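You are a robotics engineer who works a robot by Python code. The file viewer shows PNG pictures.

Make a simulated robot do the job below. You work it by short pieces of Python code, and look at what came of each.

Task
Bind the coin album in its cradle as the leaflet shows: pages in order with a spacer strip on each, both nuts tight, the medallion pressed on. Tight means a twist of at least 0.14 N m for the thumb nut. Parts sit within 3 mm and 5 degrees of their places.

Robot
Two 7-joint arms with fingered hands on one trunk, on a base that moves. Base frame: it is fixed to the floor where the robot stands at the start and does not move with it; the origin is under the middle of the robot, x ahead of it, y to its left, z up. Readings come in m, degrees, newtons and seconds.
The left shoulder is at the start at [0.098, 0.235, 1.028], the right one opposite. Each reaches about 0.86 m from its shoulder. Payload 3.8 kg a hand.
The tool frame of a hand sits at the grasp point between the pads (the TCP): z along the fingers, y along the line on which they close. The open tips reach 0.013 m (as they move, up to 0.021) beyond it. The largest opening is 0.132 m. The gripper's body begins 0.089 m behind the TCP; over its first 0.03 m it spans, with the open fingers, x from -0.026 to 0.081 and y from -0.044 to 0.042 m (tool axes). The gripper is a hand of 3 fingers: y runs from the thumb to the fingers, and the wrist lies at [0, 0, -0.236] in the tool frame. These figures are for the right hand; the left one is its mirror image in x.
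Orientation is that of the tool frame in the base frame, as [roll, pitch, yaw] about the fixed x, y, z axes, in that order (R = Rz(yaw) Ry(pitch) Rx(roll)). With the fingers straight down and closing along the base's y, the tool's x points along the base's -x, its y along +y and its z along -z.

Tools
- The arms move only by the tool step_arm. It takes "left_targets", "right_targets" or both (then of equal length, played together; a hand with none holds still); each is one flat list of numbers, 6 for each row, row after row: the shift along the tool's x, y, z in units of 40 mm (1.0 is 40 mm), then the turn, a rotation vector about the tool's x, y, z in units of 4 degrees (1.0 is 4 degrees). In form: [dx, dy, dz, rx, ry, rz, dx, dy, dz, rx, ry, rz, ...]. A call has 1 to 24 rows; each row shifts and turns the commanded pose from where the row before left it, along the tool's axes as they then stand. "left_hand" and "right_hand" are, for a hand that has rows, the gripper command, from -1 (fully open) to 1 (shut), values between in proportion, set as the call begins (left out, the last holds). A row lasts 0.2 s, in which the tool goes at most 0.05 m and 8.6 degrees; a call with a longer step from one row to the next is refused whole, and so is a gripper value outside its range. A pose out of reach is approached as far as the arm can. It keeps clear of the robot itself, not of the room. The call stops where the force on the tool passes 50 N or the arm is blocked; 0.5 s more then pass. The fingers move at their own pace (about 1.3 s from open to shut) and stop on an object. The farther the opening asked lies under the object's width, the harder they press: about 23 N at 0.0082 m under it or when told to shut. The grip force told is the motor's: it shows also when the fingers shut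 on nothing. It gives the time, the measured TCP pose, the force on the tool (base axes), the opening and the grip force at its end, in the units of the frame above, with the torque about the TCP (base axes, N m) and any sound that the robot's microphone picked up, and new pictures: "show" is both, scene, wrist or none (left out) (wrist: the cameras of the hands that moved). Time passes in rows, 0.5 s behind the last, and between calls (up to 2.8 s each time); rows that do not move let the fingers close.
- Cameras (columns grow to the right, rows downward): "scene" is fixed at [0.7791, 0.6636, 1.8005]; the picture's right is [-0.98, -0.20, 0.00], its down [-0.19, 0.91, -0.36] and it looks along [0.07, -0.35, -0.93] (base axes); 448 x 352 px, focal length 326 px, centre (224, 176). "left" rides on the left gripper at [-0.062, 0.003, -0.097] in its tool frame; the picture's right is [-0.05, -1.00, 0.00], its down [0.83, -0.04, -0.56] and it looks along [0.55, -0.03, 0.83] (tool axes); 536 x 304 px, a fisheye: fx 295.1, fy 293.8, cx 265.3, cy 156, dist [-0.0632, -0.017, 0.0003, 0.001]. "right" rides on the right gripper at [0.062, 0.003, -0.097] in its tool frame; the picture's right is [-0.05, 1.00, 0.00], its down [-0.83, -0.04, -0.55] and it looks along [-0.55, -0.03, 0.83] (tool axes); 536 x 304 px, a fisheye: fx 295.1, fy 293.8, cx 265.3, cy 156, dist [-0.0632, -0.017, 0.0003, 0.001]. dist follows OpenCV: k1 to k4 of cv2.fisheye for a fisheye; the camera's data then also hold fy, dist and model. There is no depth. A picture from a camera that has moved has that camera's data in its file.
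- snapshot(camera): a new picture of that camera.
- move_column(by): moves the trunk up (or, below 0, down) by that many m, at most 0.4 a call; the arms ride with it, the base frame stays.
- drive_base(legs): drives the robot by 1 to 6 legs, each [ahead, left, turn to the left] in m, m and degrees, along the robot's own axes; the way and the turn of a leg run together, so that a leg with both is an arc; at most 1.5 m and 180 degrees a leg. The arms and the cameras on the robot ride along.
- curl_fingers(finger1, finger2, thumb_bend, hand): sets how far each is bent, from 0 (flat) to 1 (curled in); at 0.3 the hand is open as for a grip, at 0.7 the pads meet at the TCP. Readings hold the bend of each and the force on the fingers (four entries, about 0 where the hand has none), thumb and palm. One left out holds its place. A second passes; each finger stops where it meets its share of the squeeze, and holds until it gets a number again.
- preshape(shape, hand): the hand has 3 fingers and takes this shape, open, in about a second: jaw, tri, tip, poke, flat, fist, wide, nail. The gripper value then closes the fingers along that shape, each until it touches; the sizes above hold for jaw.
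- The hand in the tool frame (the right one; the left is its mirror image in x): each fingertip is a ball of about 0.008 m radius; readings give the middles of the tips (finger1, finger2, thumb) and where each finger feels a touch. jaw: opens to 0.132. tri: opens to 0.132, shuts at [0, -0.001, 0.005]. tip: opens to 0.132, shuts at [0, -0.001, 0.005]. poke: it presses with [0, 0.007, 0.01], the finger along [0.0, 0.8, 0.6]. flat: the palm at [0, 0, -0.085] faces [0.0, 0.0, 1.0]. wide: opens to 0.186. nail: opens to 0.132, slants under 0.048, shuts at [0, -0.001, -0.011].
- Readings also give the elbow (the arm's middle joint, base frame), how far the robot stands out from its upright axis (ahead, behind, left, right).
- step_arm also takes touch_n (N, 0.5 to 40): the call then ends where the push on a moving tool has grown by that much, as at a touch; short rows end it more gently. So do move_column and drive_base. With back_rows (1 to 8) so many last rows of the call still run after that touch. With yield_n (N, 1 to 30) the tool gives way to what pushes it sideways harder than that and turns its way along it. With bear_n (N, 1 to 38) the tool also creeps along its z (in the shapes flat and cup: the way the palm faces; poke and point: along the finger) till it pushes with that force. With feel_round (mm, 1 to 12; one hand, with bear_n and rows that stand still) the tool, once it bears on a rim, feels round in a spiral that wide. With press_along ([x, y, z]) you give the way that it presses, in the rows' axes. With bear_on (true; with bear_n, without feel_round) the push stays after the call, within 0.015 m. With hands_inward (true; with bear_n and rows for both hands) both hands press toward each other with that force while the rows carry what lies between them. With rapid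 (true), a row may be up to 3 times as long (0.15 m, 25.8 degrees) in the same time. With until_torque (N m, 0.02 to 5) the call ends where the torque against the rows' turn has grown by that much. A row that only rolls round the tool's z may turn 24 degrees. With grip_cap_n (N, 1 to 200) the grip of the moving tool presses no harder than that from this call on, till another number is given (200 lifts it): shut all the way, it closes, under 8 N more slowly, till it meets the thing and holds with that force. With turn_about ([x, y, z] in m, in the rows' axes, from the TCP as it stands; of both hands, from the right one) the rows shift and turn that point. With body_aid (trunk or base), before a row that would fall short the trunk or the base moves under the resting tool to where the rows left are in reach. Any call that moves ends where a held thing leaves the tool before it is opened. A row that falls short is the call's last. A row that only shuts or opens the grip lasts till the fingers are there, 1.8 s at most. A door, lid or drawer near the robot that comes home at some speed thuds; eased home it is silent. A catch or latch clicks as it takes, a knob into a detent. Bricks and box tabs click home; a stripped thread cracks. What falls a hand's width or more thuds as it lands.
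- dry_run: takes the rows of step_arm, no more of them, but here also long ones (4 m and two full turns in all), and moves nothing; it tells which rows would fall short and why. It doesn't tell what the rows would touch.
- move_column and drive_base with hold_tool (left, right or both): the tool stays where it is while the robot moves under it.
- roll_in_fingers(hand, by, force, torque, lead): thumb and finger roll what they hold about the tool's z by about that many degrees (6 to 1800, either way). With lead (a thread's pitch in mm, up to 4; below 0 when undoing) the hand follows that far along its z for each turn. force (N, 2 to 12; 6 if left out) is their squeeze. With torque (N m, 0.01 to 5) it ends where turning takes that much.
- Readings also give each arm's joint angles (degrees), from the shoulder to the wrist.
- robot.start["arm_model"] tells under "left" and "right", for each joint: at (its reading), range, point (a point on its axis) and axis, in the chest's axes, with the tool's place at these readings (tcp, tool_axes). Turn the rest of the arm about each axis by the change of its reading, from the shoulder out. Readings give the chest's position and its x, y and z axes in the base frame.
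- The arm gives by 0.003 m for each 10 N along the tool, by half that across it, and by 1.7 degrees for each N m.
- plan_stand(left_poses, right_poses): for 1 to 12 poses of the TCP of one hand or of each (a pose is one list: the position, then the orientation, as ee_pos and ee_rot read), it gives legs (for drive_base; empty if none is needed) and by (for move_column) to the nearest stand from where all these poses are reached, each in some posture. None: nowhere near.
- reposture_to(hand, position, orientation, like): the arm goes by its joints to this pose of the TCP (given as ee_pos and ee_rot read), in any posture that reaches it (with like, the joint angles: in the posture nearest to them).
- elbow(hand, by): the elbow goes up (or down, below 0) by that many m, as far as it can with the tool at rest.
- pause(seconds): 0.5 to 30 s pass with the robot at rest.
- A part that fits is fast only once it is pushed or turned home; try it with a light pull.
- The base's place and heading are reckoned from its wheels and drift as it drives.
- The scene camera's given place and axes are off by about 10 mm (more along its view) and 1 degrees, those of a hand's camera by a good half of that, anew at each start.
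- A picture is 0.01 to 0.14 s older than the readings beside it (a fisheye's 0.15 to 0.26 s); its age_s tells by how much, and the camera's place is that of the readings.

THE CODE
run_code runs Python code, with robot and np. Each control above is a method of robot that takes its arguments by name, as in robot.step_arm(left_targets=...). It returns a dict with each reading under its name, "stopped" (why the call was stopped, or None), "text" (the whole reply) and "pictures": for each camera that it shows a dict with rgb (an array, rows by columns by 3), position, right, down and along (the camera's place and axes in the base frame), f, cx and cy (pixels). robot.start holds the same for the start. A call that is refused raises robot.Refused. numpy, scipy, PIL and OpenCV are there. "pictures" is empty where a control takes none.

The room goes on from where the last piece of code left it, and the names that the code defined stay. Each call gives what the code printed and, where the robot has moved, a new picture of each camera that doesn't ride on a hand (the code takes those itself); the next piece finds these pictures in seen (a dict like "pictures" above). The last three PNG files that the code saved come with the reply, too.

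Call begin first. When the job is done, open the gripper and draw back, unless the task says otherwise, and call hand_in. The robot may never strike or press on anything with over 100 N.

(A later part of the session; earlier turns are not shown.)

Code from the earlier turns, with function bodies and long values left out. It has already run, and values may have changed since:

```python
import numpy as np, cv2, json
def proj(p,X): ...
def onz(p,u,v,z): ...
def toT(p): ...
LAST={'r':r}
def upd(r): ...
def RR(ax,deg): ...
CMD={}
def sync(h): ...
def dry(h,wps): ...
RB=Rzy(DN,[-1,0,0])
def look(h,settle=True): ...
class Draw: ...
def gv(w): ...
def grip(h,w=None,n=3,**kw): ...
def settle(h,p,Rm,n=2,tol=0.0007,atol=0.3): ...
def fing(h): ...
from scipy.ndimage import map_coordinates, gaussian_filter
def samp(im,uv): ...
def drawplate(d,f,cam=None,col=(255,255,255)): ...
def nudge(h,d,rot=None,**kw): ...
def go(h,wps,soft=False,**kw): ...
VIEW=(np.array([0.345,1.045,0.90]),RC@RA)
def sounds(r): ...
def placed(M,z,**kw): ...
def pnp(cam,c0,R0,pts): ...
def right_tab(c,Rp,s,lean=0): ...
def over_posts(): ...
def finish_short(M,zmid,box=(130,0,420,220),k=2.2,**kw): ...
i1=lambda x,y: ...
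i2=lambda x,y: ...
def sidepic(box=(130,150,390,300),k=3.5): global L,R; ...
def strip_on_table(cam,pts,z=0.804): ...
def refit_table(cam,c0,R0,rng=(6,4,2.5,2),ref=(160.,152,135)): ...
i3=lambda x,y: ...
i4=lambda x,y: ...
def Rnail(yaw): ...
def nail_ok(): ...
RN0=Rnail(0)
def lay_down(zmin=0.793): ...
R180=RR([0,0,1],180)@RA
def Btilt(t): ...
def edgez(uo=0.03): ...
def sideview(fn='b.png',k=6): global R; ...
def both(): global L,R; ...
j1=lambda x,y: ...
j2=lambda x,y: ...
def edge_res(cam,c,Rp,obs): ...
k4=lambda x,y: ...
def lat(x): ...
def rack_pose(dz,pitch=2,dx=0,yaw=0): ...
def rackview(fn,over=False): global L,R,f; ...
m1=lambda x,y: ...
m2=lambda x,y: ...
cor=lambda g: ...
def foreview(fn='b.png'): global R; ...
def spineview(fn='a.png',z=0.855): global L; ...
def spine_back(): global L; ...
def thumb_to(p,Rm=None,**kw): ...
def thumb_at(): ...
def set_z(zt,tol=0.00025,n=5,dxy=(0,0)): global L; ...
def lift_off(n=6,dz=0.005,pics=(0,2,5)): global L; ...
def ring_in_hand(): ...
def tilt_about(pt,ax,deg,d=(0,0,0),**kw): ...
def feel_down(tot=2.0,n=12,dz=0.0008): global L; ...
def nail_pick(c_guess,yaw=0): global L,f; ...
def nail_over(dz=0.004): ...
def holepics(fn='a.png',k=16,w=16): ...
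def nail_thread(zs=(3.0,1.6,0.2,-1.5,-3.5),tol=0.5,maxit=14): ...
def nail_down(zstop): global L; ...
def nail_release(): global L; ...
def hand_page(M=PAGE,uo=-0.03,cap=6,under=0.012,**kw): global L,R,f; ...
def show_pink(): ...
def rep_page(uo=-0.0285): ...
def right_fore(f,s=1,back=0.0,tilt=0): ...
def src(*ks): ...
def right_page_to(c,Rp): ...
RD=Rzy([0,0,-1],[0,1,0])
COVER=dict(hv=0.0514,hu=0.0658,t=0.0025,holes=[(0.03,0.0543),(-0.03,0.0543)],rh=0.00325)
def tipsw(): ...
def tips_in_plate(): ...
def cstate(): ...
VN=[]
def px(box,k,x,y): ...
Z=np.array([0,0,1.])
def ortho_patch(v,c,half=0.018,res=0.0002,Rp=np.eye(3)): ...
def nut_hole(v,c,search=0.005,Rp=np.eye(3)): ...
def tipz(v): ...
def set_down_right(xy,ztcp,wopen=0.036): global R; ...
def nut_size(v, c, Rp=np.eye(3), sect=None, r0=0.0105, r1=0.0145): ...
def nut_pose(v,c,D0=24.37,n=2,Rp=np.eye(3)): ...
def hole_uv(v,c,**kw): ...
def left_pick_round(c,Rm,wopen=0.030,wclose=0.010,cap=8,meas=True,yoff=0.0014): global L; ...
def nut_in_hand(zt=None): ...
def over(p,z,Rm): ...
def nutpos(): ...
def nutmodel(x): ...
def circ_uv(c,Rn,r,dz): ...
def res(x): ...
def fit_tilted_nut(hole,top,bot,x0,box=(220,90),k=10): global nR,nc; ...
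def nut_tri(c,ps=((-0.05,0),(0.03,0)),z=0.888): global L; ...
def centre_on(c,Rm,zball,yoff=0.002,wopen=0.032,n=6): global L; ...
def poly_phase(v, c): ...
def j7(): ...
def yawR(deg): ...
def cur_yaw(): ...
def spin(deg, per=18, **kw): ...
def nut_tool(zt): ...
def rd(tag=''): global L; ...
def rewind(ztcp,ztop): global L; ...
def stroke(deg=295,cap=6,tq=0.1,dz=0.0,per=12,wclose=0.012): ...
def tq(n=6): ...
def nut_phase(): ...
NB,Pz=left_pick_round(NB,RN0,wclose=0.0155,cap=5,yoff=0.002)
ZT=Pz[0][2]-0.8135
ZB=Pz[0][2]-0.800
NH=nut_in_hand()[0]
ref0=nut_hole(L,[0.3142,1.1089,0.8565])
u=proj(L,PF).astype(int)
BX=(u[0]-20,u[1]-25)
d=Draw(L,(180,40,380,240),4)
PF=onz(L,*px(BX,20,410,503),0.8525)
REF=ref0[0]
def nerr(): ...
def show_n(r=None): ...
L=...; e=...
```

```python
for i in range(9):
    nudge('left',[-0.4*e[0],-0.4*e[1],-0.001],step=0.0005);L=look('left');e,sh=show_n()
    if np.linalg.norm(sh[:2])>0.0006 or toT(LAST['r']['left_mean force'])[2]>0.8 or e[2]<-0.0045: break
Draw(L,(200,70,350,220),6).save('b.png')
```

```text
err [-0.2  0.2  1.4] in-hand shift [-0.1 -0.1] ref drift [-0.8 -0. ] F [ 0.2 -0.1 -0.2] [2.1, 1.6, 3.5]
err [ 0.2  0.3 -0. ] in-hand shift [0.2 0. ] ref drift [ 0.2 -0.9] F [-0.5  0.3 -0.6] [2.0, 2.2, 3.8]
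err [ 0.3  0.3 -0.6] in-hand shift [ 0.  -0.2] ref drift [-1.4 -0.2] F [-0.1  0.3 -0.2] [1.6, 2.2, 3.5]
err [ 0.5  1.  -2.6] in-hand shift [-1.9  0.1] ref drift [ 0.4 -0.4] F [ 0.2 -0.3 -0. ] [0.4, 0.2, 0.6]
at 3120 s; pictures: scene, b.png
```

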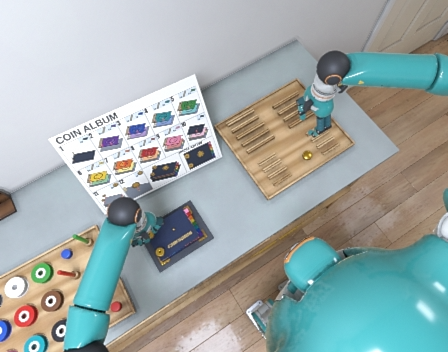

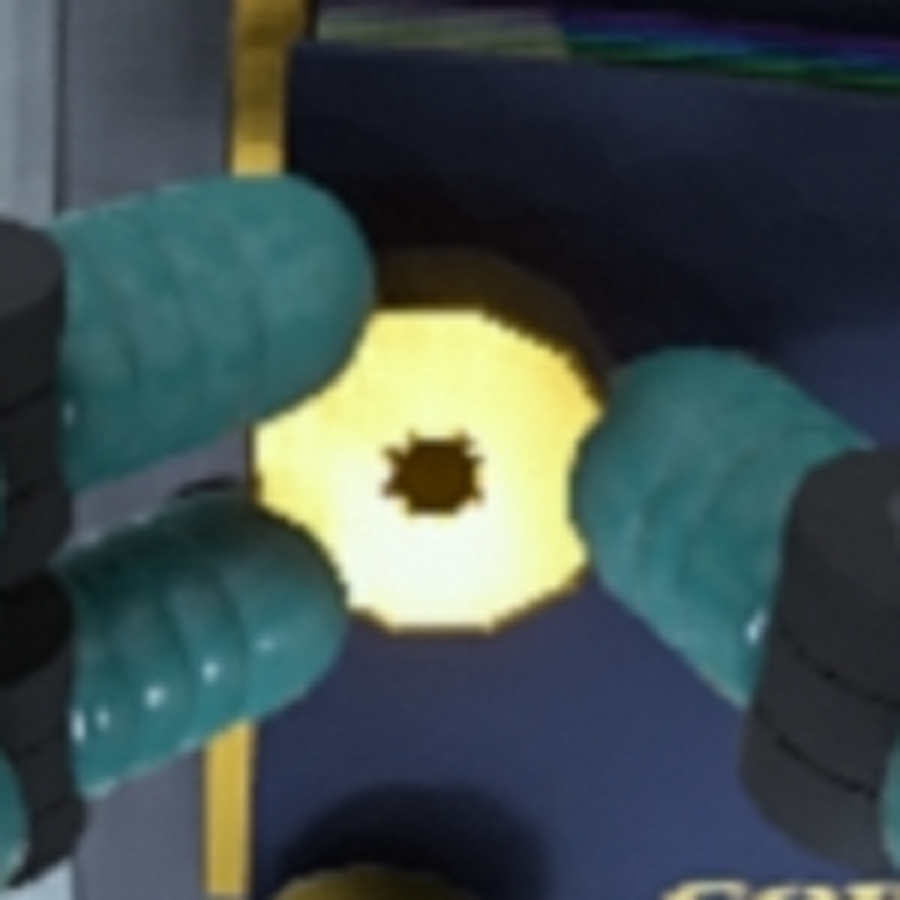

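```python
r=grip('left',0.034,n=4,grip_cap_n=10);print(sounds(r));L=look('left');print(nut_hole(L,[PF[0],PF[1],0.860]));sync('left');nudge('left',[0,0,0.024],step=0.006)
X4=nut_tri(np.array([PF[0],PF[1],0.860]))
C2=centre_on([X4[0],X4[1],0.8595],RN0,0.8540,yoff=0.0006,wopen=0.034)
Draw(L,(170,70,370,270),5).save('a.png');print(LAST['r']['left_joint angles'])
```

```text
[]
(array([0.3756, 1.1072, 0.86  ]), -1.42, np.float64(5.68))
nut [0.374  1.1078 0.8589] [0.0002, 0.0002] [np.float64(24.76), np.float64(24.31)]
nut in tool [ 0.7  0.6 -0.9] tips z [0.8536 0.8535 0.8551] tilt [ 0.2 -0.1]
[62.3, 62.9, -56.8, 97.9, -101.7, 86.1, -43.5]
at 3133 s; pictures: scene, a.png
```

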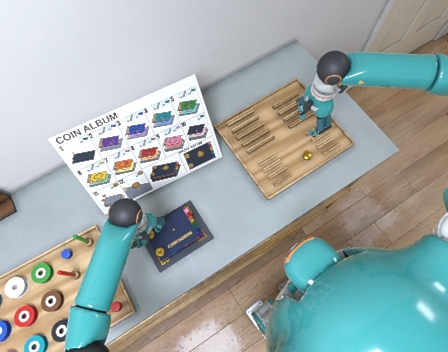

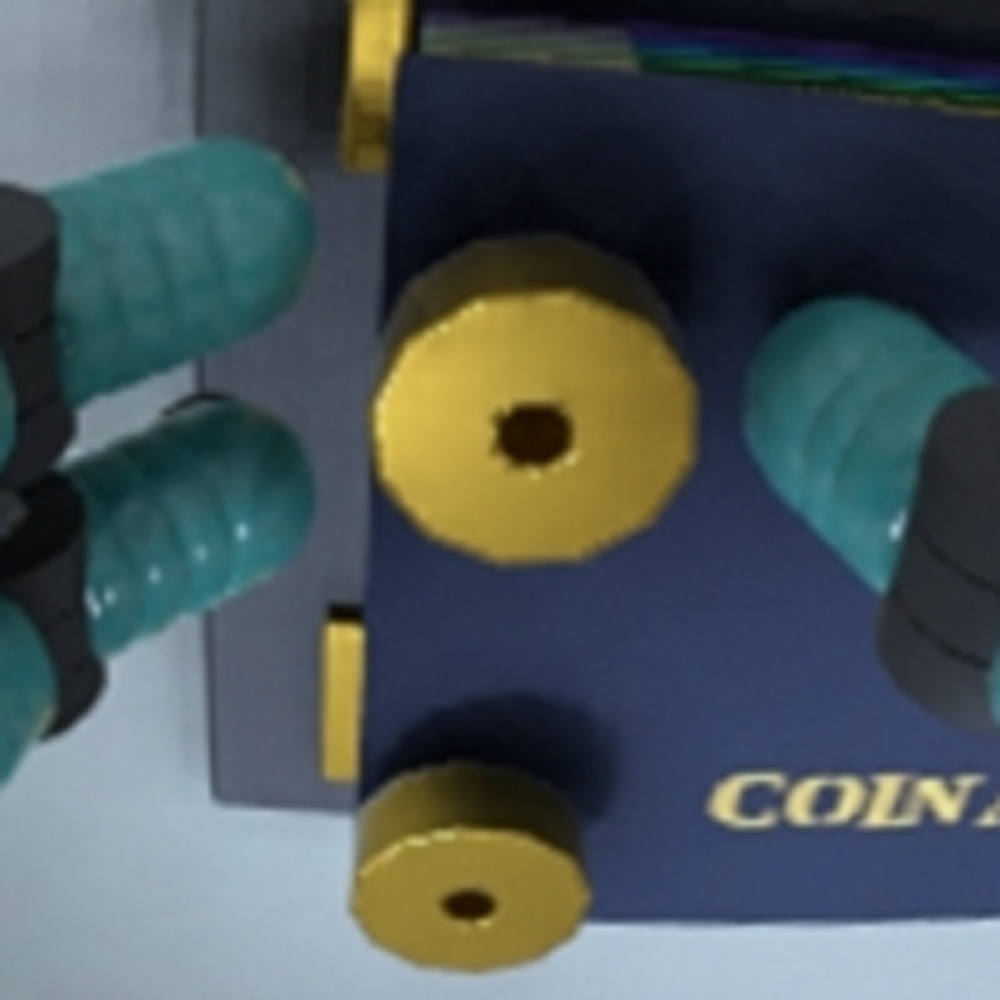

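```python
def rewind(ztcp,ztop,to=152):
    global L
    r=grip('left',0.032,n=4,grip_cap_n=10);sync('left');p,Rm=CMD['left'];go('left',[(p+[0,0,0.007],yawR(cur_yaw()))],check=False,step=0.004)
    r=spin(-(to-j7()),per=22);L=look('left')
    for i in range(4):
        a,c=nut_tool(ztop);P,Rm=L['tool'];e=np.array([c[0],c[1],ztcp])-0.0008*Rm[:,1]-P
        if np.linalg.norm(e[:2])<0.0008 and abs(e[2])<0.0005: break
        nudge('left',0.8*e,step=0.002);L=look('left')
ztop=0.8595;tot=0
for k in range(4):
    rewind(0.8582,ztop);st_,dg=stroke(dz=0.0,per=12.5,cap=6);tot+=dg;print(dg,tot);ztop-=0.00062*dg/290
    if st_: break
Draw(L,(170,70,370,230),5).save('a.png')
```

```text
grip j7 149 tcp [0.3738 1.1072 0.8577] nut [0.9 1.2] F [-0.2  1.4 -0.1] Tz -0.04 ff [2.0, 1.1, 4.8] w 0.0195 ph 7.5
None[] j7 -142 tcp [0.3736 1.1068 0.8578] nut [0.1 1.5] F [-1.  -0.4  0.2] Tz 0.03 ff [2.0, 1.3, 3.6] w 0.0172 ph 21.2
291.6 291.6
pose error [ 0.0013 -0.0003  0.0035] 0.3162277298962893
grip j7 149 tcp [0.3743 1.1078 0.8583] nut [-0.2  1.5] F [-0.4  0.1  0.5] Tz 0.04 ff [2.5, 1.9, 5.0] w 0.0184 ph 27.1
None[] j7 -142 tcp [0.374  1.1055 0.8587] nut [-0.3  1.4] F [ 0.1 -0.   0.2] Tz 0.02 ff [2.7, 2.3, 4.7] w 0.0166 ph 2.1
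291.2 582.8
pose error [-0.0002  0.0042  0.0017] 0.4354693260766245
grip j7 148 tcp [0.3739 1.1078 0.8595] nut [0.2 1. ] F [0.5 0.3 0.2] Tz -0.01 ff [1.1, 2.6, 3.8] w 0.0155 ph 8.4
None[] j7 -143 tcp [0.3737 1.1059 0.8588] nut [-0.2  1. ] F [-0.2 -0.7 -0.1] Tz 0.04 ff [1.6, 3.0, 3.9] w 0.0164 ph 11.2
291.70000000000005 874.5
grip j7 149 tcp [0.3745 1.1075 0.8579] nut [-0.7  1.8] F [-0.1  1.4  0.4] Tz 0.02 ff [2.6, 1.8, 5.6] w 0.017 ph 16.0
None[] j7 -144 tcp [0.3742 1.1065 0.8583] nut [-0.7  1.9] F [-1.5 -2.3  0.1] Tz 0.02 ff [2.5, 2.3, 4.8] w 0.0167 ph 5.6
292.5 1167.0
at 3201 s; pictures: scene, a.png
```

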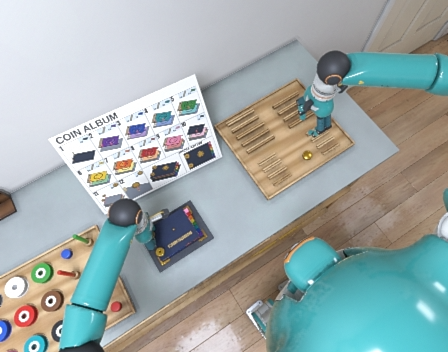

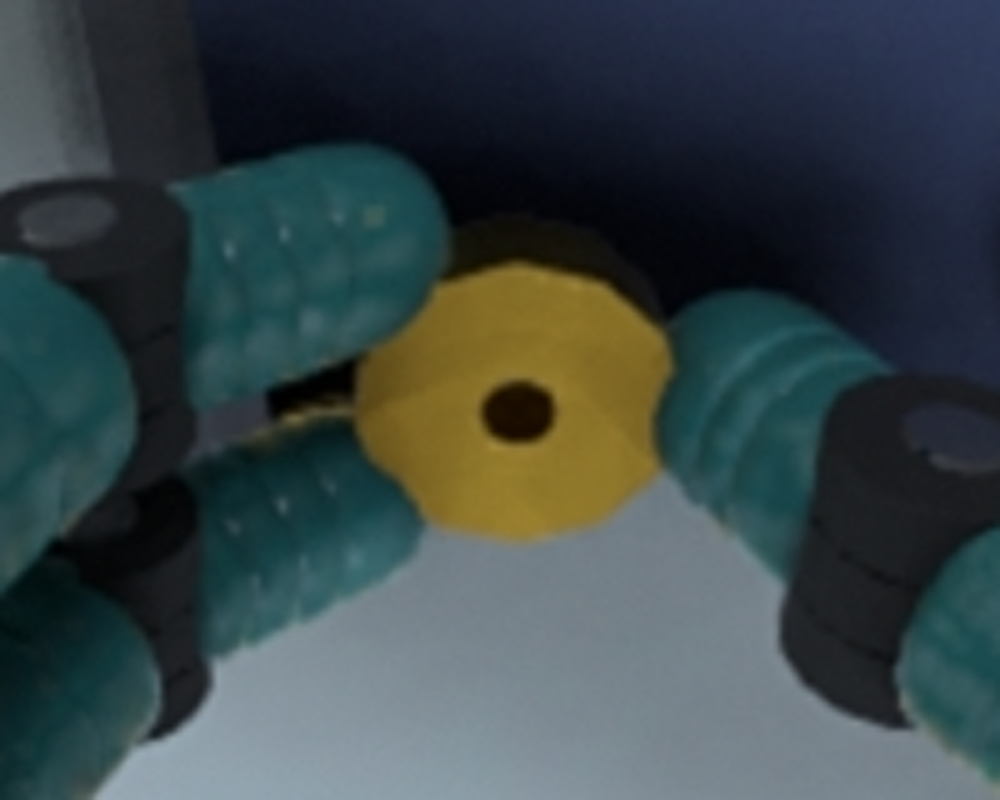

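```python
def seat(ztop,maxstrokes=3,lim=0.10):
    global tot
    for k in range(maxstrokes):
        rewind(0.8573,ztop);r=grip('left',0.012,n=6,grip_cap_n=8);rd('grip');log=[]
        while j7()>-135:
            j0=j7();r=spin(20,per=7,until_torque=0.14);tot+=j0-j7();t=tq(2)[0];log.append(t);s=sounds(r)
            if s: print(s)
            if t>lim:
                print(log,tot);rd('seat');return True
        print(log,tot);rd('end')
    return False
print(seat(0.8568));Draw(L,(170,70,370,230),5).save('a.png')
```

```text
grip j7 149 tcp [0.3751 1.1073 0.8571] nut [-1.   1.3] F [ 0.1  0.  -0.2] Tz 0.0 ff [2.9, 2.9, 6.1] w 0.0191 ph 10.4
[0.025, 0.03, 0.045, 0.04, 0.01, 0.03, 0.045, 0.02, 0.035, 0.01, 0.025, 0.015, 0.0, 0.035, 0.0] 1465.6000000000004
end j7 -148 tcp [0.3755 1.1068 0.8567] nut [-0.5  0.9] F [-0.2 -0.9 -0.2] Tz 0.06 ff [4.0, 3.3, 5.2] w 0.0177 ph 0.0
grip j7 150 tcp [0.3746 1.1073 0.8571] nut [-0.3  1.7] F [-0.3  0.7 -0.1] Tz 0.04 ff [1.9, 2.4, 5.5] w 0.0199 ph 0.4
[0.07, 0.075, 0.165] 1524.8000000000004
seat j7 91 tcp [0.3751 1.1065 0.8572] nut [-1.1  1.6] F [ 2.7 -0.3  0.1] Tz 0.18 ff [3.7, 7.5, 7.4] w 0.0188 ph 20.1
True
at 3263 s; pictures: scene, a.png
```

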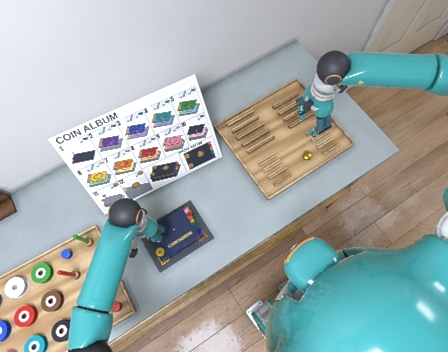

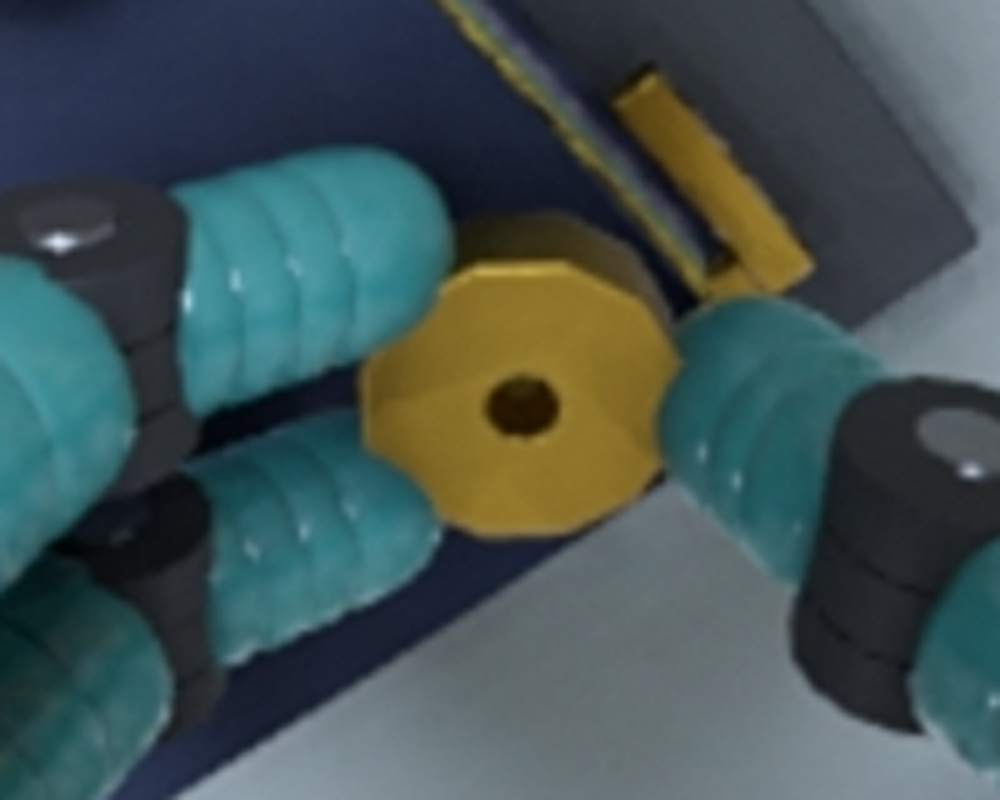

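```python
def snug(target=0.215,n=8):
    r=grip('left',0.008,n=4,grip_cap_n=13);rd('harder');print(nut_phase(),cur_yaw())
    for i in range(n):
        t=tq(4)[0];print('torque',t)
        if t>target or min(LAST['r']['left_finger forces'][k] for k in(0,1,4))<0.3: break
        r=spin(4 if t>0.15 else 6,per=2,until_torque=0.15);rd(str(r['stopped'])[:40]+str(sounds(r)));print('   phase',nut_phase(),round(cur_yaw(),1))
    print('final',tq(5))
snug();Draw(L,(170,70,370,230),5).save('a.png')
```

```text
harder j7 91 tcp [0.375  1.1066 0.8572] nut [-1.2  1.7] F [ 2.4 -0.7  0.8] Tz 0.17 ff [6.0, 9.7, 11.7] w 0.0177 ph 19.2
(np.float64(4.0), np.float64(0.18)) 134.80017453301383
torque 0.195
None[] j7 87 tcp [0.3758 1.1072 0.857 ] nut [-1.2  1.8] F [ 1.6 -0.1  0.4] Tz 0.2 ff [6.8, 9.9, 12.2] w 0.0178 ph 20.1
   phase (np.float64(0.8), np.float64(0.17)) 130.8
torque 0.217
final (0.208, 0.016)
at 3272 s; pictures: scene, a.png
```

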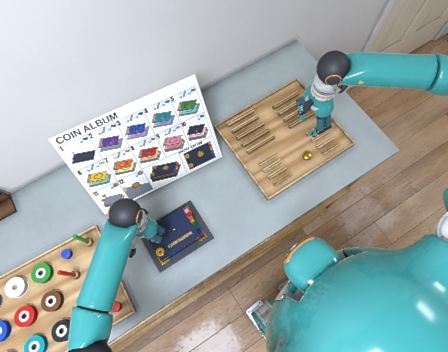

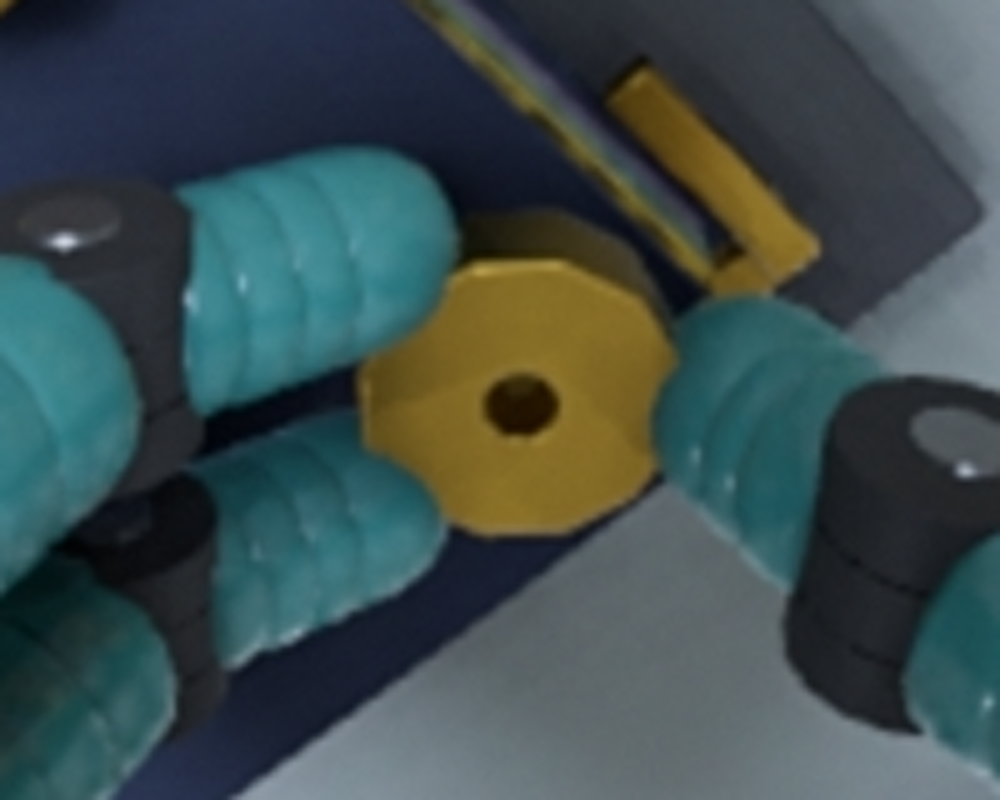

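```python
r=grip('left',0.032,n=5,grip_cap_n=10);print(sounds(r));L=look('left');print('nut2 phase after release',nut_phase());sync('left');nudge('left',[0,0,0.028],step=0.007)
C1=centre_on([0.3148,1.1085,0.8565],R180,0.8525,yoff=0.001,wopen=0.032);print('nut1 phase before',nut_phase())
r=grip('left',0.008,n=7,grip_cap_n=12);rd('grip');print(nut_phase(),tq(3))
for i in range(8):
    r=spin(3,per=1.5,until_torque=0.15);t=tq(3)[0];L=look('left');print(round(cur_yaw(),1),t,nut_phase(),LAST['r']['left_finger forces'],sounds(r))
    if t>0.195: break
Draw(L,(170,70,370,230),5).save('a.png')
```

```text
[]
nut2 phase after release (np.float64(1.3), np.float64(0.14))
pose error [-0.0029  0.0008 -0.0007] 0.10000000000001925
nut in tool [-0.1  1.   0.8] tips z [0.8503 0.8519 0.8535] tilt [ 0. -0.]
nut1 phase before (np.float64(8.3), np.float64(0.14))
grip j7 54 tcp [0.3156 1.1089 0.8575] nut [-0.2  1.8] F [0.4 0.6 0.2] Tz 0.04 ff [5.0, 6.0, 10.9] w 0.0157 ph 8.6
(np.float64(8.5), np.float64(0.14)) (0.057, 0.012)
87.0 0.103 (np.float64(7.7), np.float64(0.17)) [4.9, 6.5, 0.0, 0.0, 11.9, 0.1] []
84.1 0.107 (np.float64(7.9), np.float64(0.17)) [5.1, 6.1, 0.0, 0.1, 13.0, 0.0] []
81.0 0.063 (np.float64(6.3), np.float64(0.11)) [5.3, 7.1, 0.0, 0.1, 12.7, 0.0] []
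78.0 0.083 (np.float64(9.0), np.float64(0.07)) [4.6, 7.5, 0.1, 0.0, 13.0, 0.1] []
75.2 0.087 (np.float64(7.5), np.float64(0.1)) [4.0, 7.5, 0.0, 0.0, 12.1, 0.0] []
72.1 0.067 (np.float64(7.7), np.float64(0.12)) [4.3, 8.4, 0.0, 0.0, 11.7, 0.0] []
68.9 0.067 (np.float64(8.9), np.float64(0.12)) [5.6, 7.9, 0.0, 0.0, 11.4, 0.0] []
65.9 0.073 (np.float64(9.0), np.float64(0.13)) [5.4, 7.8, 0.0, 0.0, 11.1, 0.0] []
at 3309 s; pictures: scene, a.png
```

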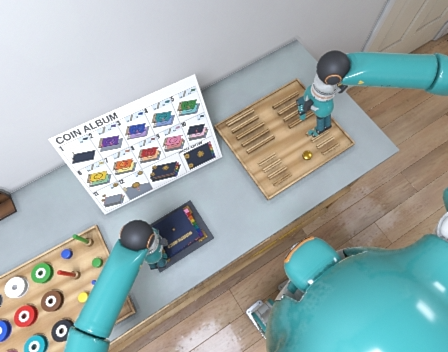

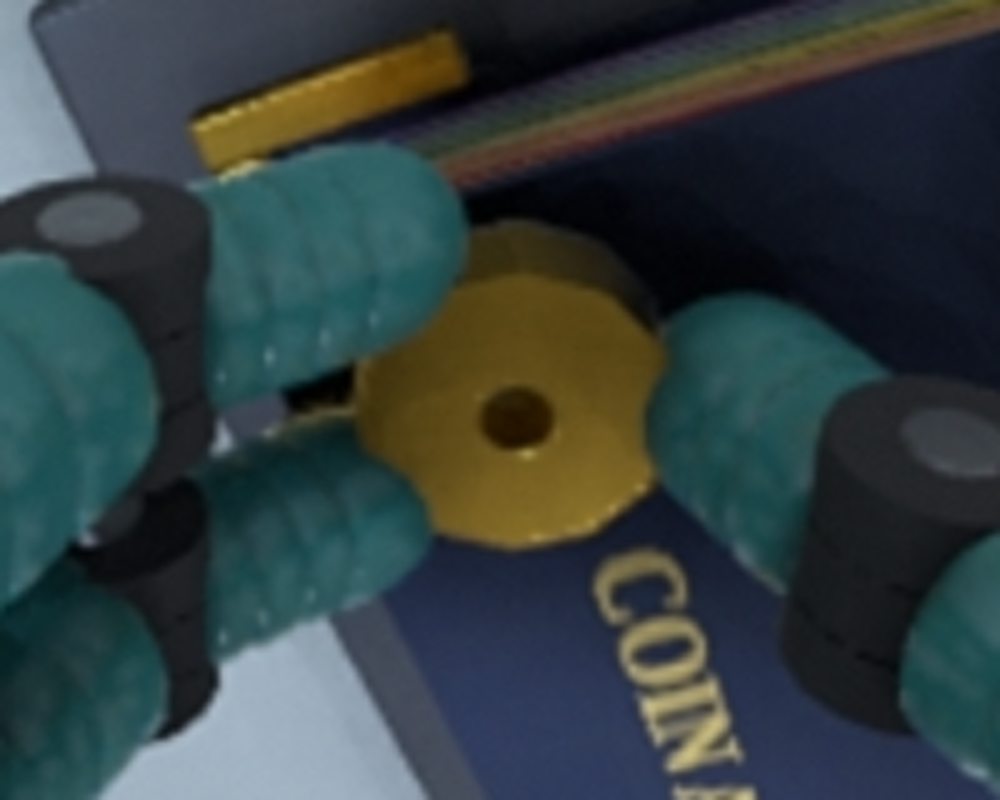

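```python
fing('left');print(LAST['r'].get('left_touch'),tipz(L))
r=grip('left',0.036,n=5,grip_cap_n=10);L=look('left');print(nut_phase());Draw(L,(170,70,370,230),5).save('a.png')
L=look('left');print(nut_phase())
```

```text
left w 0.0167 gf 12.1 ff [5.4, 7.8, 0.0, 0.0, 11.1, 0.0] tips [[-0.0114, 0.0134, 0.0055], [0.0121, 0.0162, 0.0052], [-0.0003, -0.0168, 0.0033]] F [ 2.1 -2.5 -0.3]
[[-0.0069, 0.01, 0.0051], [0.0082, 0.0106, 0.0046], [-0.0015, -0.0096, 0.0036]] [0.8511 0.8515 0.8534]
(np.float64(8.1), np.float64(0.16))
(np.float64(7.8), np.float64(0.16))
at 3312 s; pictures: scene, a.png
```

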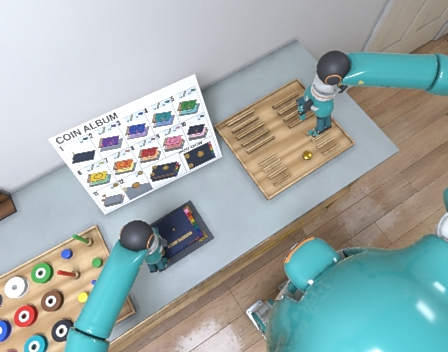

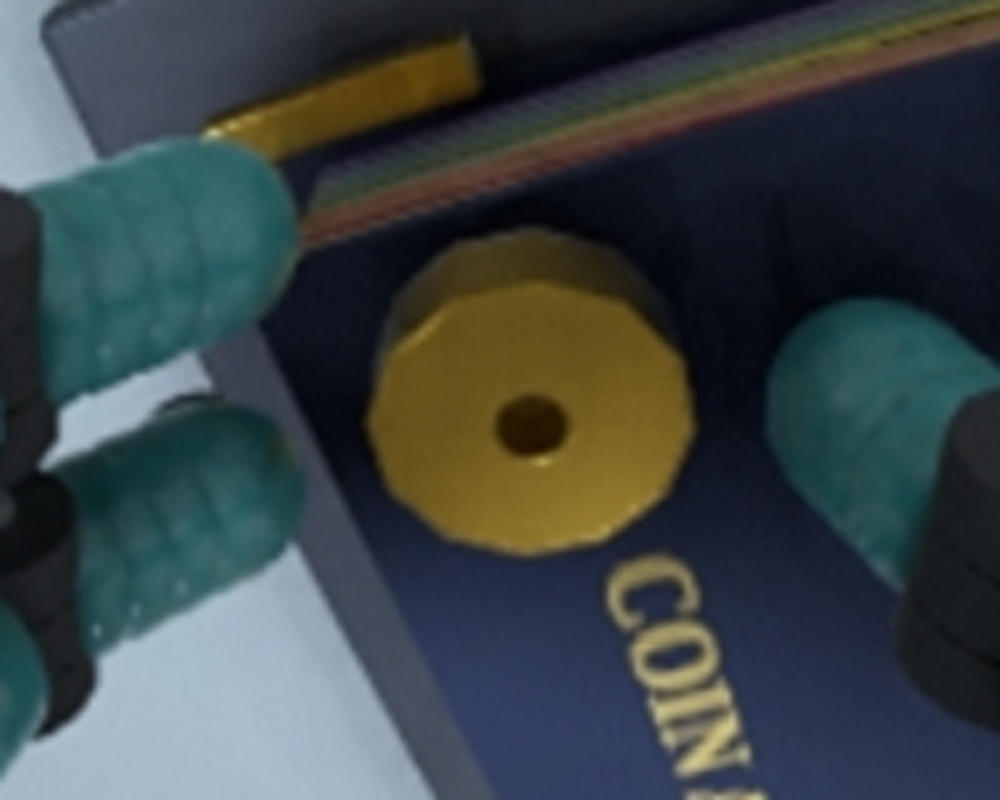

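```python
def torque_test(ztcp=0.8585,lim=0.2,n=10,stepdeg=4):
    global L
    sync('left');L=look('left')
    for i in range(4):
        a,c=nut_tool(0.8565);P,Rm=L['tool'];e=np.array([c[0],c[1],ztcp])-0.0015*Rm[:,1]-P
        if np.linalg.norm(e[:2])<0.0008 and abs(e[2])<0.0005: break
        nudge('left',0.8*e,step=0.002);L=look('left')
    p0=nut_phase();print('phase before',p0,'tips z',tipz(L))
    r=grip('left',0.004,n=7,grip_cap_n=24);rd('grip');print(tq(3))
    for i in range(n):
        r=spin(stepdeg,per=2,until_torque=0.15);t0=r['left_wrist_torque'][2];t=tq(3)[0];L=look('left');ff=LAST['r']['left_finger forces']
        print(round(cur_yaw(),1),'T end',t0,'T held',t,nut_phase(),[ff[0],ff[1],ff[4]],toT(LAST['r']['left_mean force']).round(1),tipz(L),sounds(r),str(r['stopped'])[:30])
        if t>lim or min(ff[0],ff[1],ff[4])<1: break
    print('held',tq(5),LAST['r'].get('left_touch'))
    r=grip('left',0.034,n=5,grip_cap_n=10);L=look('left');print('phase after',nut_phase(),sounds(r))
torque_test(lim=0.195)
```

```text
phase before (np.float64(7.9), np.float64(0.15)) tips z [0.853  0.8538 0.8543]
grip j7 30 tcp [0.3154 1.1083 0.8581] nut [-1.   2.2] F [ 1.5 -0.5  0.1] Tz -0.03 ff [6.9, 6.5, 14.8] w 0.0158 ph 3.9
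(-0.027, 0.005)
62.3 T end 0.1 T held 0.07 (np.float64(10.5), np.float64(0.17)) [9.7, 11.9, 20.2] [ 0.4 -0.5  0. ] [0.8532 0.8541 0.8536] [] None
58.2 T end 0.15 T held 0.15 (np.float64(9.4), np.float64(0.17)) [10.0, 13.7, 20.2] [ 0.8 -0.7 -0. ] [0.8541 0.8552 0.8545] [] None
54.3 T end 0.24 T held 0.217 (np.float64(8.1), np.float64(0.19)) [10.9, 15.3, 21.8] [ 0.2 -1.3 -0.3] [0.8537 0.8551 0.8546] [] None
held (0.226, 0.021) [[-0.0079, 0.0098, 0.0053], [0.0088, 0.0099, 0.0036], [0.0002, -0.0106, 0.0039]]
phase after (np.float64(7.5), np.float64(0.14)) []
at 3332 s; pictures: scene
```

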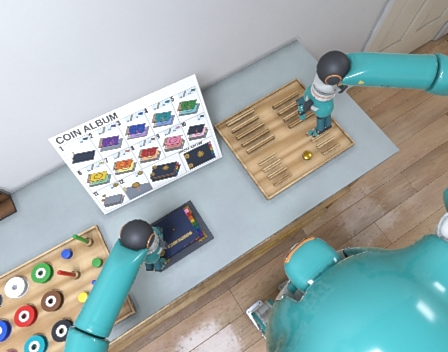

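```python
sync('left');nudge('left',[0,0,0.028],step=0.007)
C2=centre_on([0.3748,1.107,0.8565],yawR(20),0.8537,yoff=0.0015,wopen=0.032)
torque_test(lim=0.19)
sync('left');nudge('left',[0,0,0.03],step=0.007);L=look('left');Draw(L,(150,40,400,260),4).save('a.png')
```

```text
nut in tool [0.4 1.6 1.7] tips z [0.8525 0.8529 0.8544] tilt [0.  0.1]
phase before (np.float64(1.4), np.float64(0.14)) tips z [0.8525 0.8529 0.8544]
grip j7 -24 tcp [0.3754 1.1058 0.8574] nut [0.  1.9] F [-0.1 -0.1 -0.2] Tz -0.07 ff [11.0, 11.2, 20.5] w 0.0169 ph 12.2
(-0.087, 0.025)
15.9 T end 0.04 T held 0.033 (np.float64(0.6), np.float64(0.2)) [7.4, 9.4, 13.8] [-0.1  0.2  0.6] [0.8518 0.8525 0.8542] [] None
12.1 T end 0.08 T held 0.067 (np.float64(0.7), np.float64(0.19)) [10.3, 13.2, 19.4] [-0.8 -0.5  0.1] [0.8521 0.8535 0.855 ] [] None
8.3 T end 0.17 T held 0.127 (np.float64(1.1), np.float64(0.17)) [10.9, 14.3, 20.1] [-0.8 -0.4  0.1] [0.8516 0.8528 0.8546] [] None
4.6 T end 0.2 T held 0.19 (np.float64(0.3), np.float64(0.13)) [11.6, 15.0, 21.3] [-0.9 -0.7 -0.3] [0.8513 0.8529 0.8546] [] None
0.4 T end 0.22 T held 0.247 (np.float64(29.0), np.float64(0.14)) [11.9, 14.5, 21.4] [-0.8 -0.7 -0.3] [0.8516 0.8535 0.8551] [] None
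held (0.226, 0.01) [[-0.0087, 0.0101, 0.0057], [0.0076, 0.0089, 0.0044], [0.0007, -0.0116, 0.0037]]
phase after (np.float64(29.5), np.float64(0.14)) []
at 3368 s; pictures: scene, a.png
```

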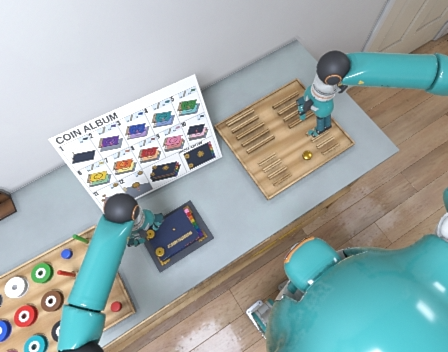

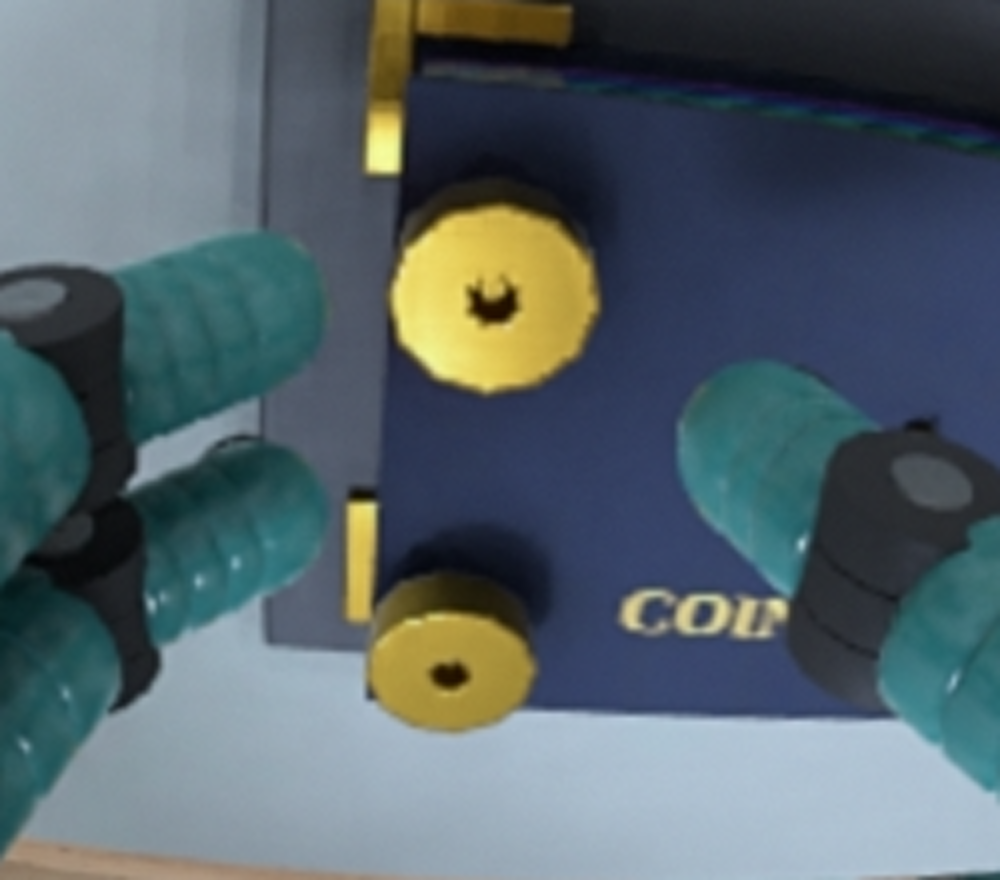

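```python
go('left',[([0.36,1.07,0.93],yawR(-45)),([0.345,1.045,0.93],VIEW[1])],step=0.025,ang=8,grip=gv(0.13));go('left',[VIEW]);L=look('left');Vcov=L
g=placed(COVER,0.8405,sides='TBHE');d=Draw(L,(130,0,420,220),3);drawplate(d,g);d.save('l.png')
RM=RR([0,0,1],-45)@RD;print(RM.round(2),j7(),LAST['r']['right_joint angles'])
print(dry('right',[([0.33,0.55,0.92],RR([0,0,1],-45)@RB),([0.33,0.55,0.90],RD),([0.3206,0.548,0.81],RM)]).split('\n')[0])
upd(robot.preshape(shape='nail',hand='right'))
for w in(0.05,0.042,0.034,0.026):
    grip('right',w,n=5,grip_cap_n=10);fing('right')
```

```text
placed: holes [[0.7, -0.8], [0.8, -0.4]] z [0.8411 0.841 ] z if on posts [0.8401 0.8405] rot [-0.2 -0.1 -0.4] inl 116 / 121
[[-0.71  0.71  0.  ]
 [ 0.71  0.71  0.  ]
 [ 0.    0.   -1.  ]] -121.5 [84.4, 73.0, -69.8, 104.0, -84.0, 87.0, 51.0]
every row is in reach
right w 0.0497 gf 0.0 ff [0.0, 0.0, 0.1, 0.1, 0.0, 0.0] tips [[0.0118, 0.0331, -0.01], [-0.0129, 0.0332, -0.0095], [-0.0004, -0.0339, -0.0102]] F [-0.   0.1 -0.4]
right w 0.0415 gf 0.1 ff [0.0, 0.0, 0.1, 0.0, 0.0, 0.0] tips [[0.012, 0.0296, -0.0114], [-0.0124, 0.0292, -0.0118], [0.0005, -0.0301, -0.012]] F [-0.4  0.5  0.4]
right w 0.0332 gf 0.0 ff [0.0, 0.0, 0.0, 0.0, 0.0, 0.0] tips [[0.0124, 0.0253, -0.0102], [-0.0123, 0.0251, -0.01], [-0.0005, -0.0258, -0.0122]] F [ 0.6  0.1 -0.5]
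right w 0.0256 gf 0.1 ff [0.0, 0.0, 0.1, 0.0, 0.0, 0.0] tips [[0.0123, 0.0206, -0.0092], [-0.0119, 0.0214, -0.0104], [-0.0005, -0.0224, -0.0117]] F [ 0.7 -0.1  0.6]
at 3381 s; pictures: scene, l.png
```

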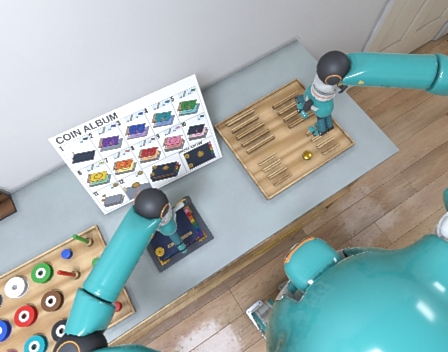

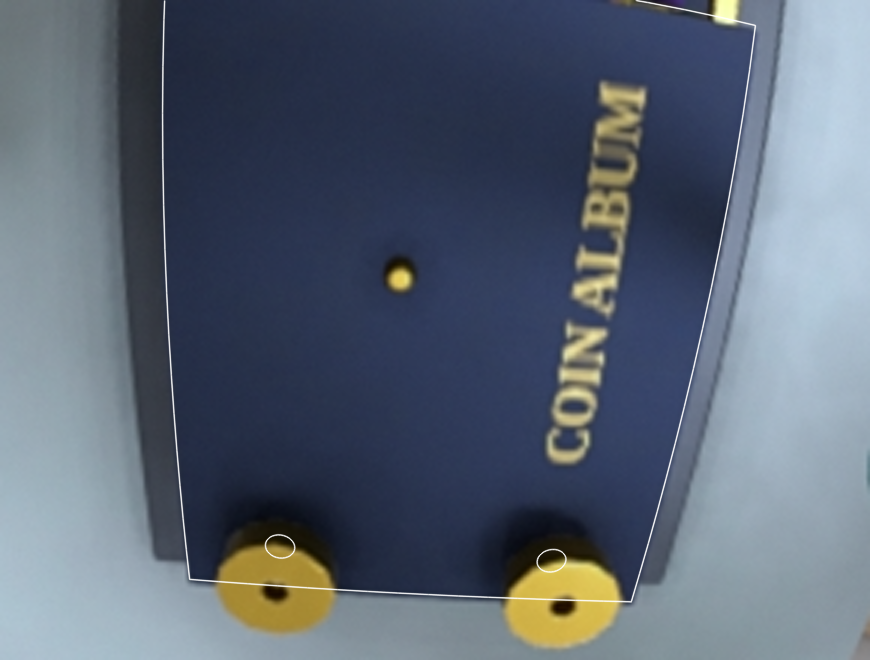

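```python
MR,MH=0.0157,0.0085
def med_fit(v,c,Rp=np.eye(3),rng=0.004,free_r=False,it=3):
    # c: centre of the bottom face; Rp[:,2] points up
    c=np.array(c,float);an=np.radians(np.arange(0,360,4.0));D=np.cos(an)[:,None]*Rp[:,0]+np.sin(an)[:,None]*Rp[:,1]
    im=gaussian_filter(v['rgb'].astype(float),(0.5,0.5,0));yl=lambda q:(q[...,0]*0.6+q[...,1]*0.4-q[...,2])/(q.sum(-1)/3+25);r0=MR
    for k in range(it):
        h=np.where(((v['position']-c)*D).sum(1)>MR,0,MH);rs=np.arange(-rng,rng,0.00005)
        P=lambda o:samp(im,proj(v,(c+h[:,None,None]*Rp[:,2]+D[:,None]*(r0+rs+o)[None,:,None]).reshape(-1,3))).reshape(len(an),len(rs),3)
        yi,yo=yl(P(-0.0005)),yl(P(0.0005));g=(yi-yo)*(yi>0.45);j=g.argmax(1);re=rs[j];out=P(0.0015)[np.arange(len(an)),j]
        ok=(g.max(1)>0.12)&~((out[:,1]>out[:,0]*1.35+3)&(out[:,1]>out[:,2]*0.9))
        A=np.c_[np.cos(an),np.sin(an),np.ones(len(an))*free_r];w=ok*1.0
        for _ in range(8):
            x=np.linalg.lstsq(A*w[:,None],re*w,rcond=None)[0];e=re-A@x;w=ok/(1+(e/0.0004)**2)
        pts=c+h[:,None]*Rp[:,2]+D*(r0+re)[:,None];c=c+x[0]*Rp[:,0]+x[1]*Rp[:,1];r0+=x[2];rng=max(rng/2,0.0015)
    inl=ok&(abs(e)<0.0005);return c,round(r0*1000,2),int(inl.sum()),pts[inl]
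def med_draw(v,q,fn='a.png',Rp=np.eye(3),k=7):
    u=proj(v,q[0]).astype(int);d=Draw(v,(u[0]-75,u[1]-55,u[0]+75,u[1]+65),k)
    d.circ(q[0],q[1]/1000,Rp[:,2],(0,255,255));d.circ(q[0]+MH*Rp[:,2],q[1]/1000,Rp[:,2],(0,255,0));d.save(fn)
go('right',[([0.33,0.55,0.92],RR([0,0,1],-45)@RB),([0.33,0.55,0.90],RD),([0.3206,0.548,0.86],RM)],step=0.03,ang=8,grip=gv(0.043))
R=settle('right',np.array([0.3206,0.548,0.826])-0.001*RM[:,1],RM,n=1)
q=med_fit(R,[0.3206,0.548,0.805],free_r=True);print(q[:3],R['tool'][0]);med_draw(R,q)
for v in VN[:2]: print(med_fit(v,[0.3206,0.548,0.805],free_r=True)[:3])
Draw(R,(0,0,536,304),2).save('r.png')
```

```text
pose error [ 0.0008 -0.0006  0.0019] 2.185808631248417
(array([0.3234, 0.547 , 0.805 ]), np.float64(15.94), 87) [0.3207 0.5476 0.8261]
(array([0.3208, 0.5489, 0.805 ]), np.float64(15.74), 80)
(array([0.32  , 0.5485, 0.805 ]), np.float64(15.75), 85)
at 3387 s; pictures: scene, a.png, r.png
```

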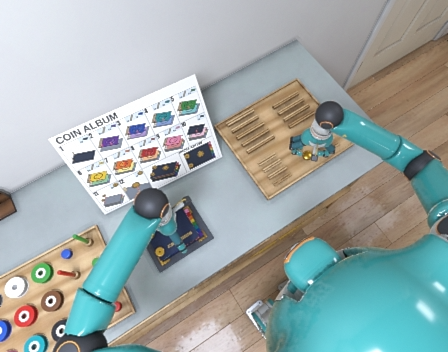

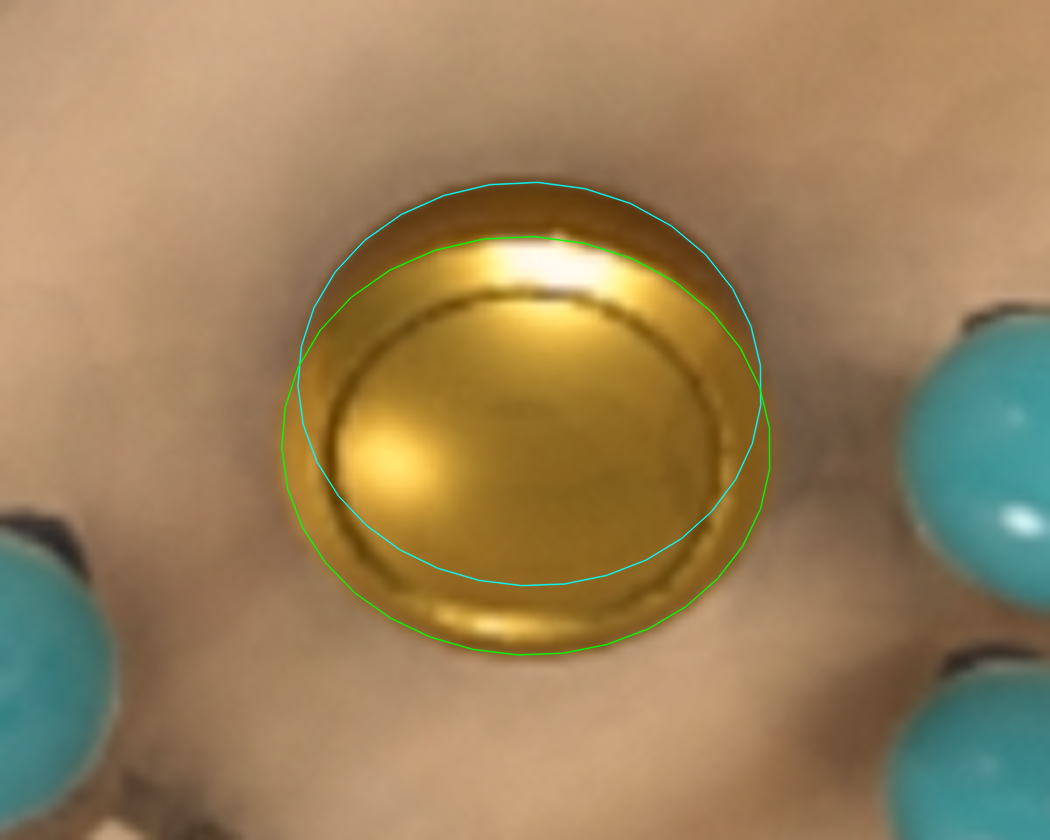

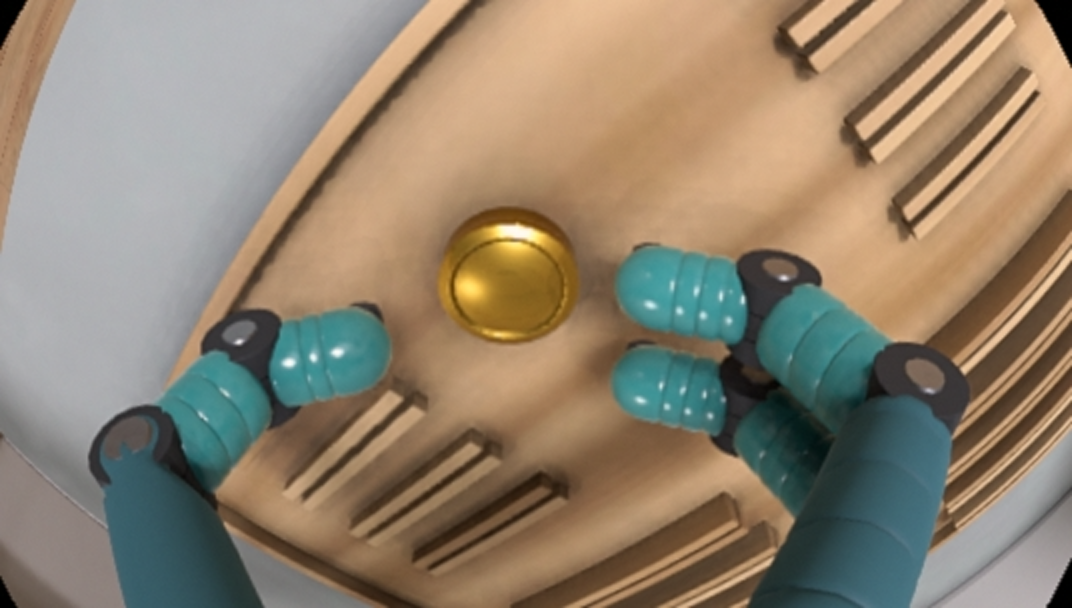

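```python
c=med_fit(R,[0.3228,0.5476,0.8065])[0];CMD['right']=R['tool']
for i in range(14):
    P=R['tool'][0];t=c-0.001*RM[:,1];dz=-0.006 if P[2]>0.815 else(-0.002 if P[2]>0.807 else -0.001)
    nudge('right',[0.6*(t[0]-P[0]),0.6*(t[1]-P[1]),dz],step=0.002);R=look('right');ff=LAST['r']['right_finger forces'];q=med_fit(R,c,rng=0.003);c=q[0]
    print(R['tool'][0],c,q[2],ff,LAST['r'].get('right_touch'))
    if sum(ff)>1.2 or R['tool'][0][2]<0.801: break
print(tipz(R));Draw(R,(100,60,440,260),3).save('r.png')
```

```text
[0.3216 0.5478 0.8196] [0.3223 0.5485 0.8065] 85 [0.1, 0.0, 0.0, 0.1, 0.0, 0.0] None
[0.3217 0.5468 0.8131] [0.322  0.5483 0.8065] 84 [0.0, 0.0, 0.0, 0.0, 0.0, 0.0] None
[0.3214 0.548  0.8117] [0.322  0.548  0.8065] 90 [0.1, 0.0, 0.1, 0.0, 0.0, 0.1] None
[0.3205 0.547  0.811 ] [0.3218 0.5475 0.8065] 86 [0.0, 0.0, 0.0, 0.0, 0.1, 0.0] None
[0.3212 0.5469 0.809 ] [0.3226 0.5472 0.8065] 90 [0.0, 0.0, 0.1, 0.1, 0.1, 0.1] None
[0.32   0.5465 0.8058] [0.3213 0.548  0.8065] 90 [0.0, 0.1, 0.0, 0.0, 0.0, 0.1] None
[0.3216 0.5477 0.8058] [0.3229 0.548  0.8065] 90 [0.1, 0.0, 0.0, 0.1, 0.0, 0.0] None
[0.3225 0.547  0.8034] [0.3223 0.5484 0.8065] 89 [0.1, 0.1, 0.0, 0.0, 0.0, 0.0] None
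[0.3222 0.5475 0.8036] [0.3229 0.548  0.8065] 89 [0.4, 0.6, 0.0, 0.1, 0.0, 0.0] [[0.0103, 0.0254, -0.0021], [-0.0138, 0.0254, -0.0017], None]
[0.3222 0.5475 0.8034] [0.323  0.5479 0.8065] 90 [0.4, 1.3, 0.1, 0.0, 0.7, 0.1] [[0.0101, 0.0252, -0.003], [-0.0117, 0.0252, -0.0036], [-0.0004, -0.0307, -0.0036]]
[0.8143 0.8151 0.8151]
at 3399 s; pictures: scene, r.png
```

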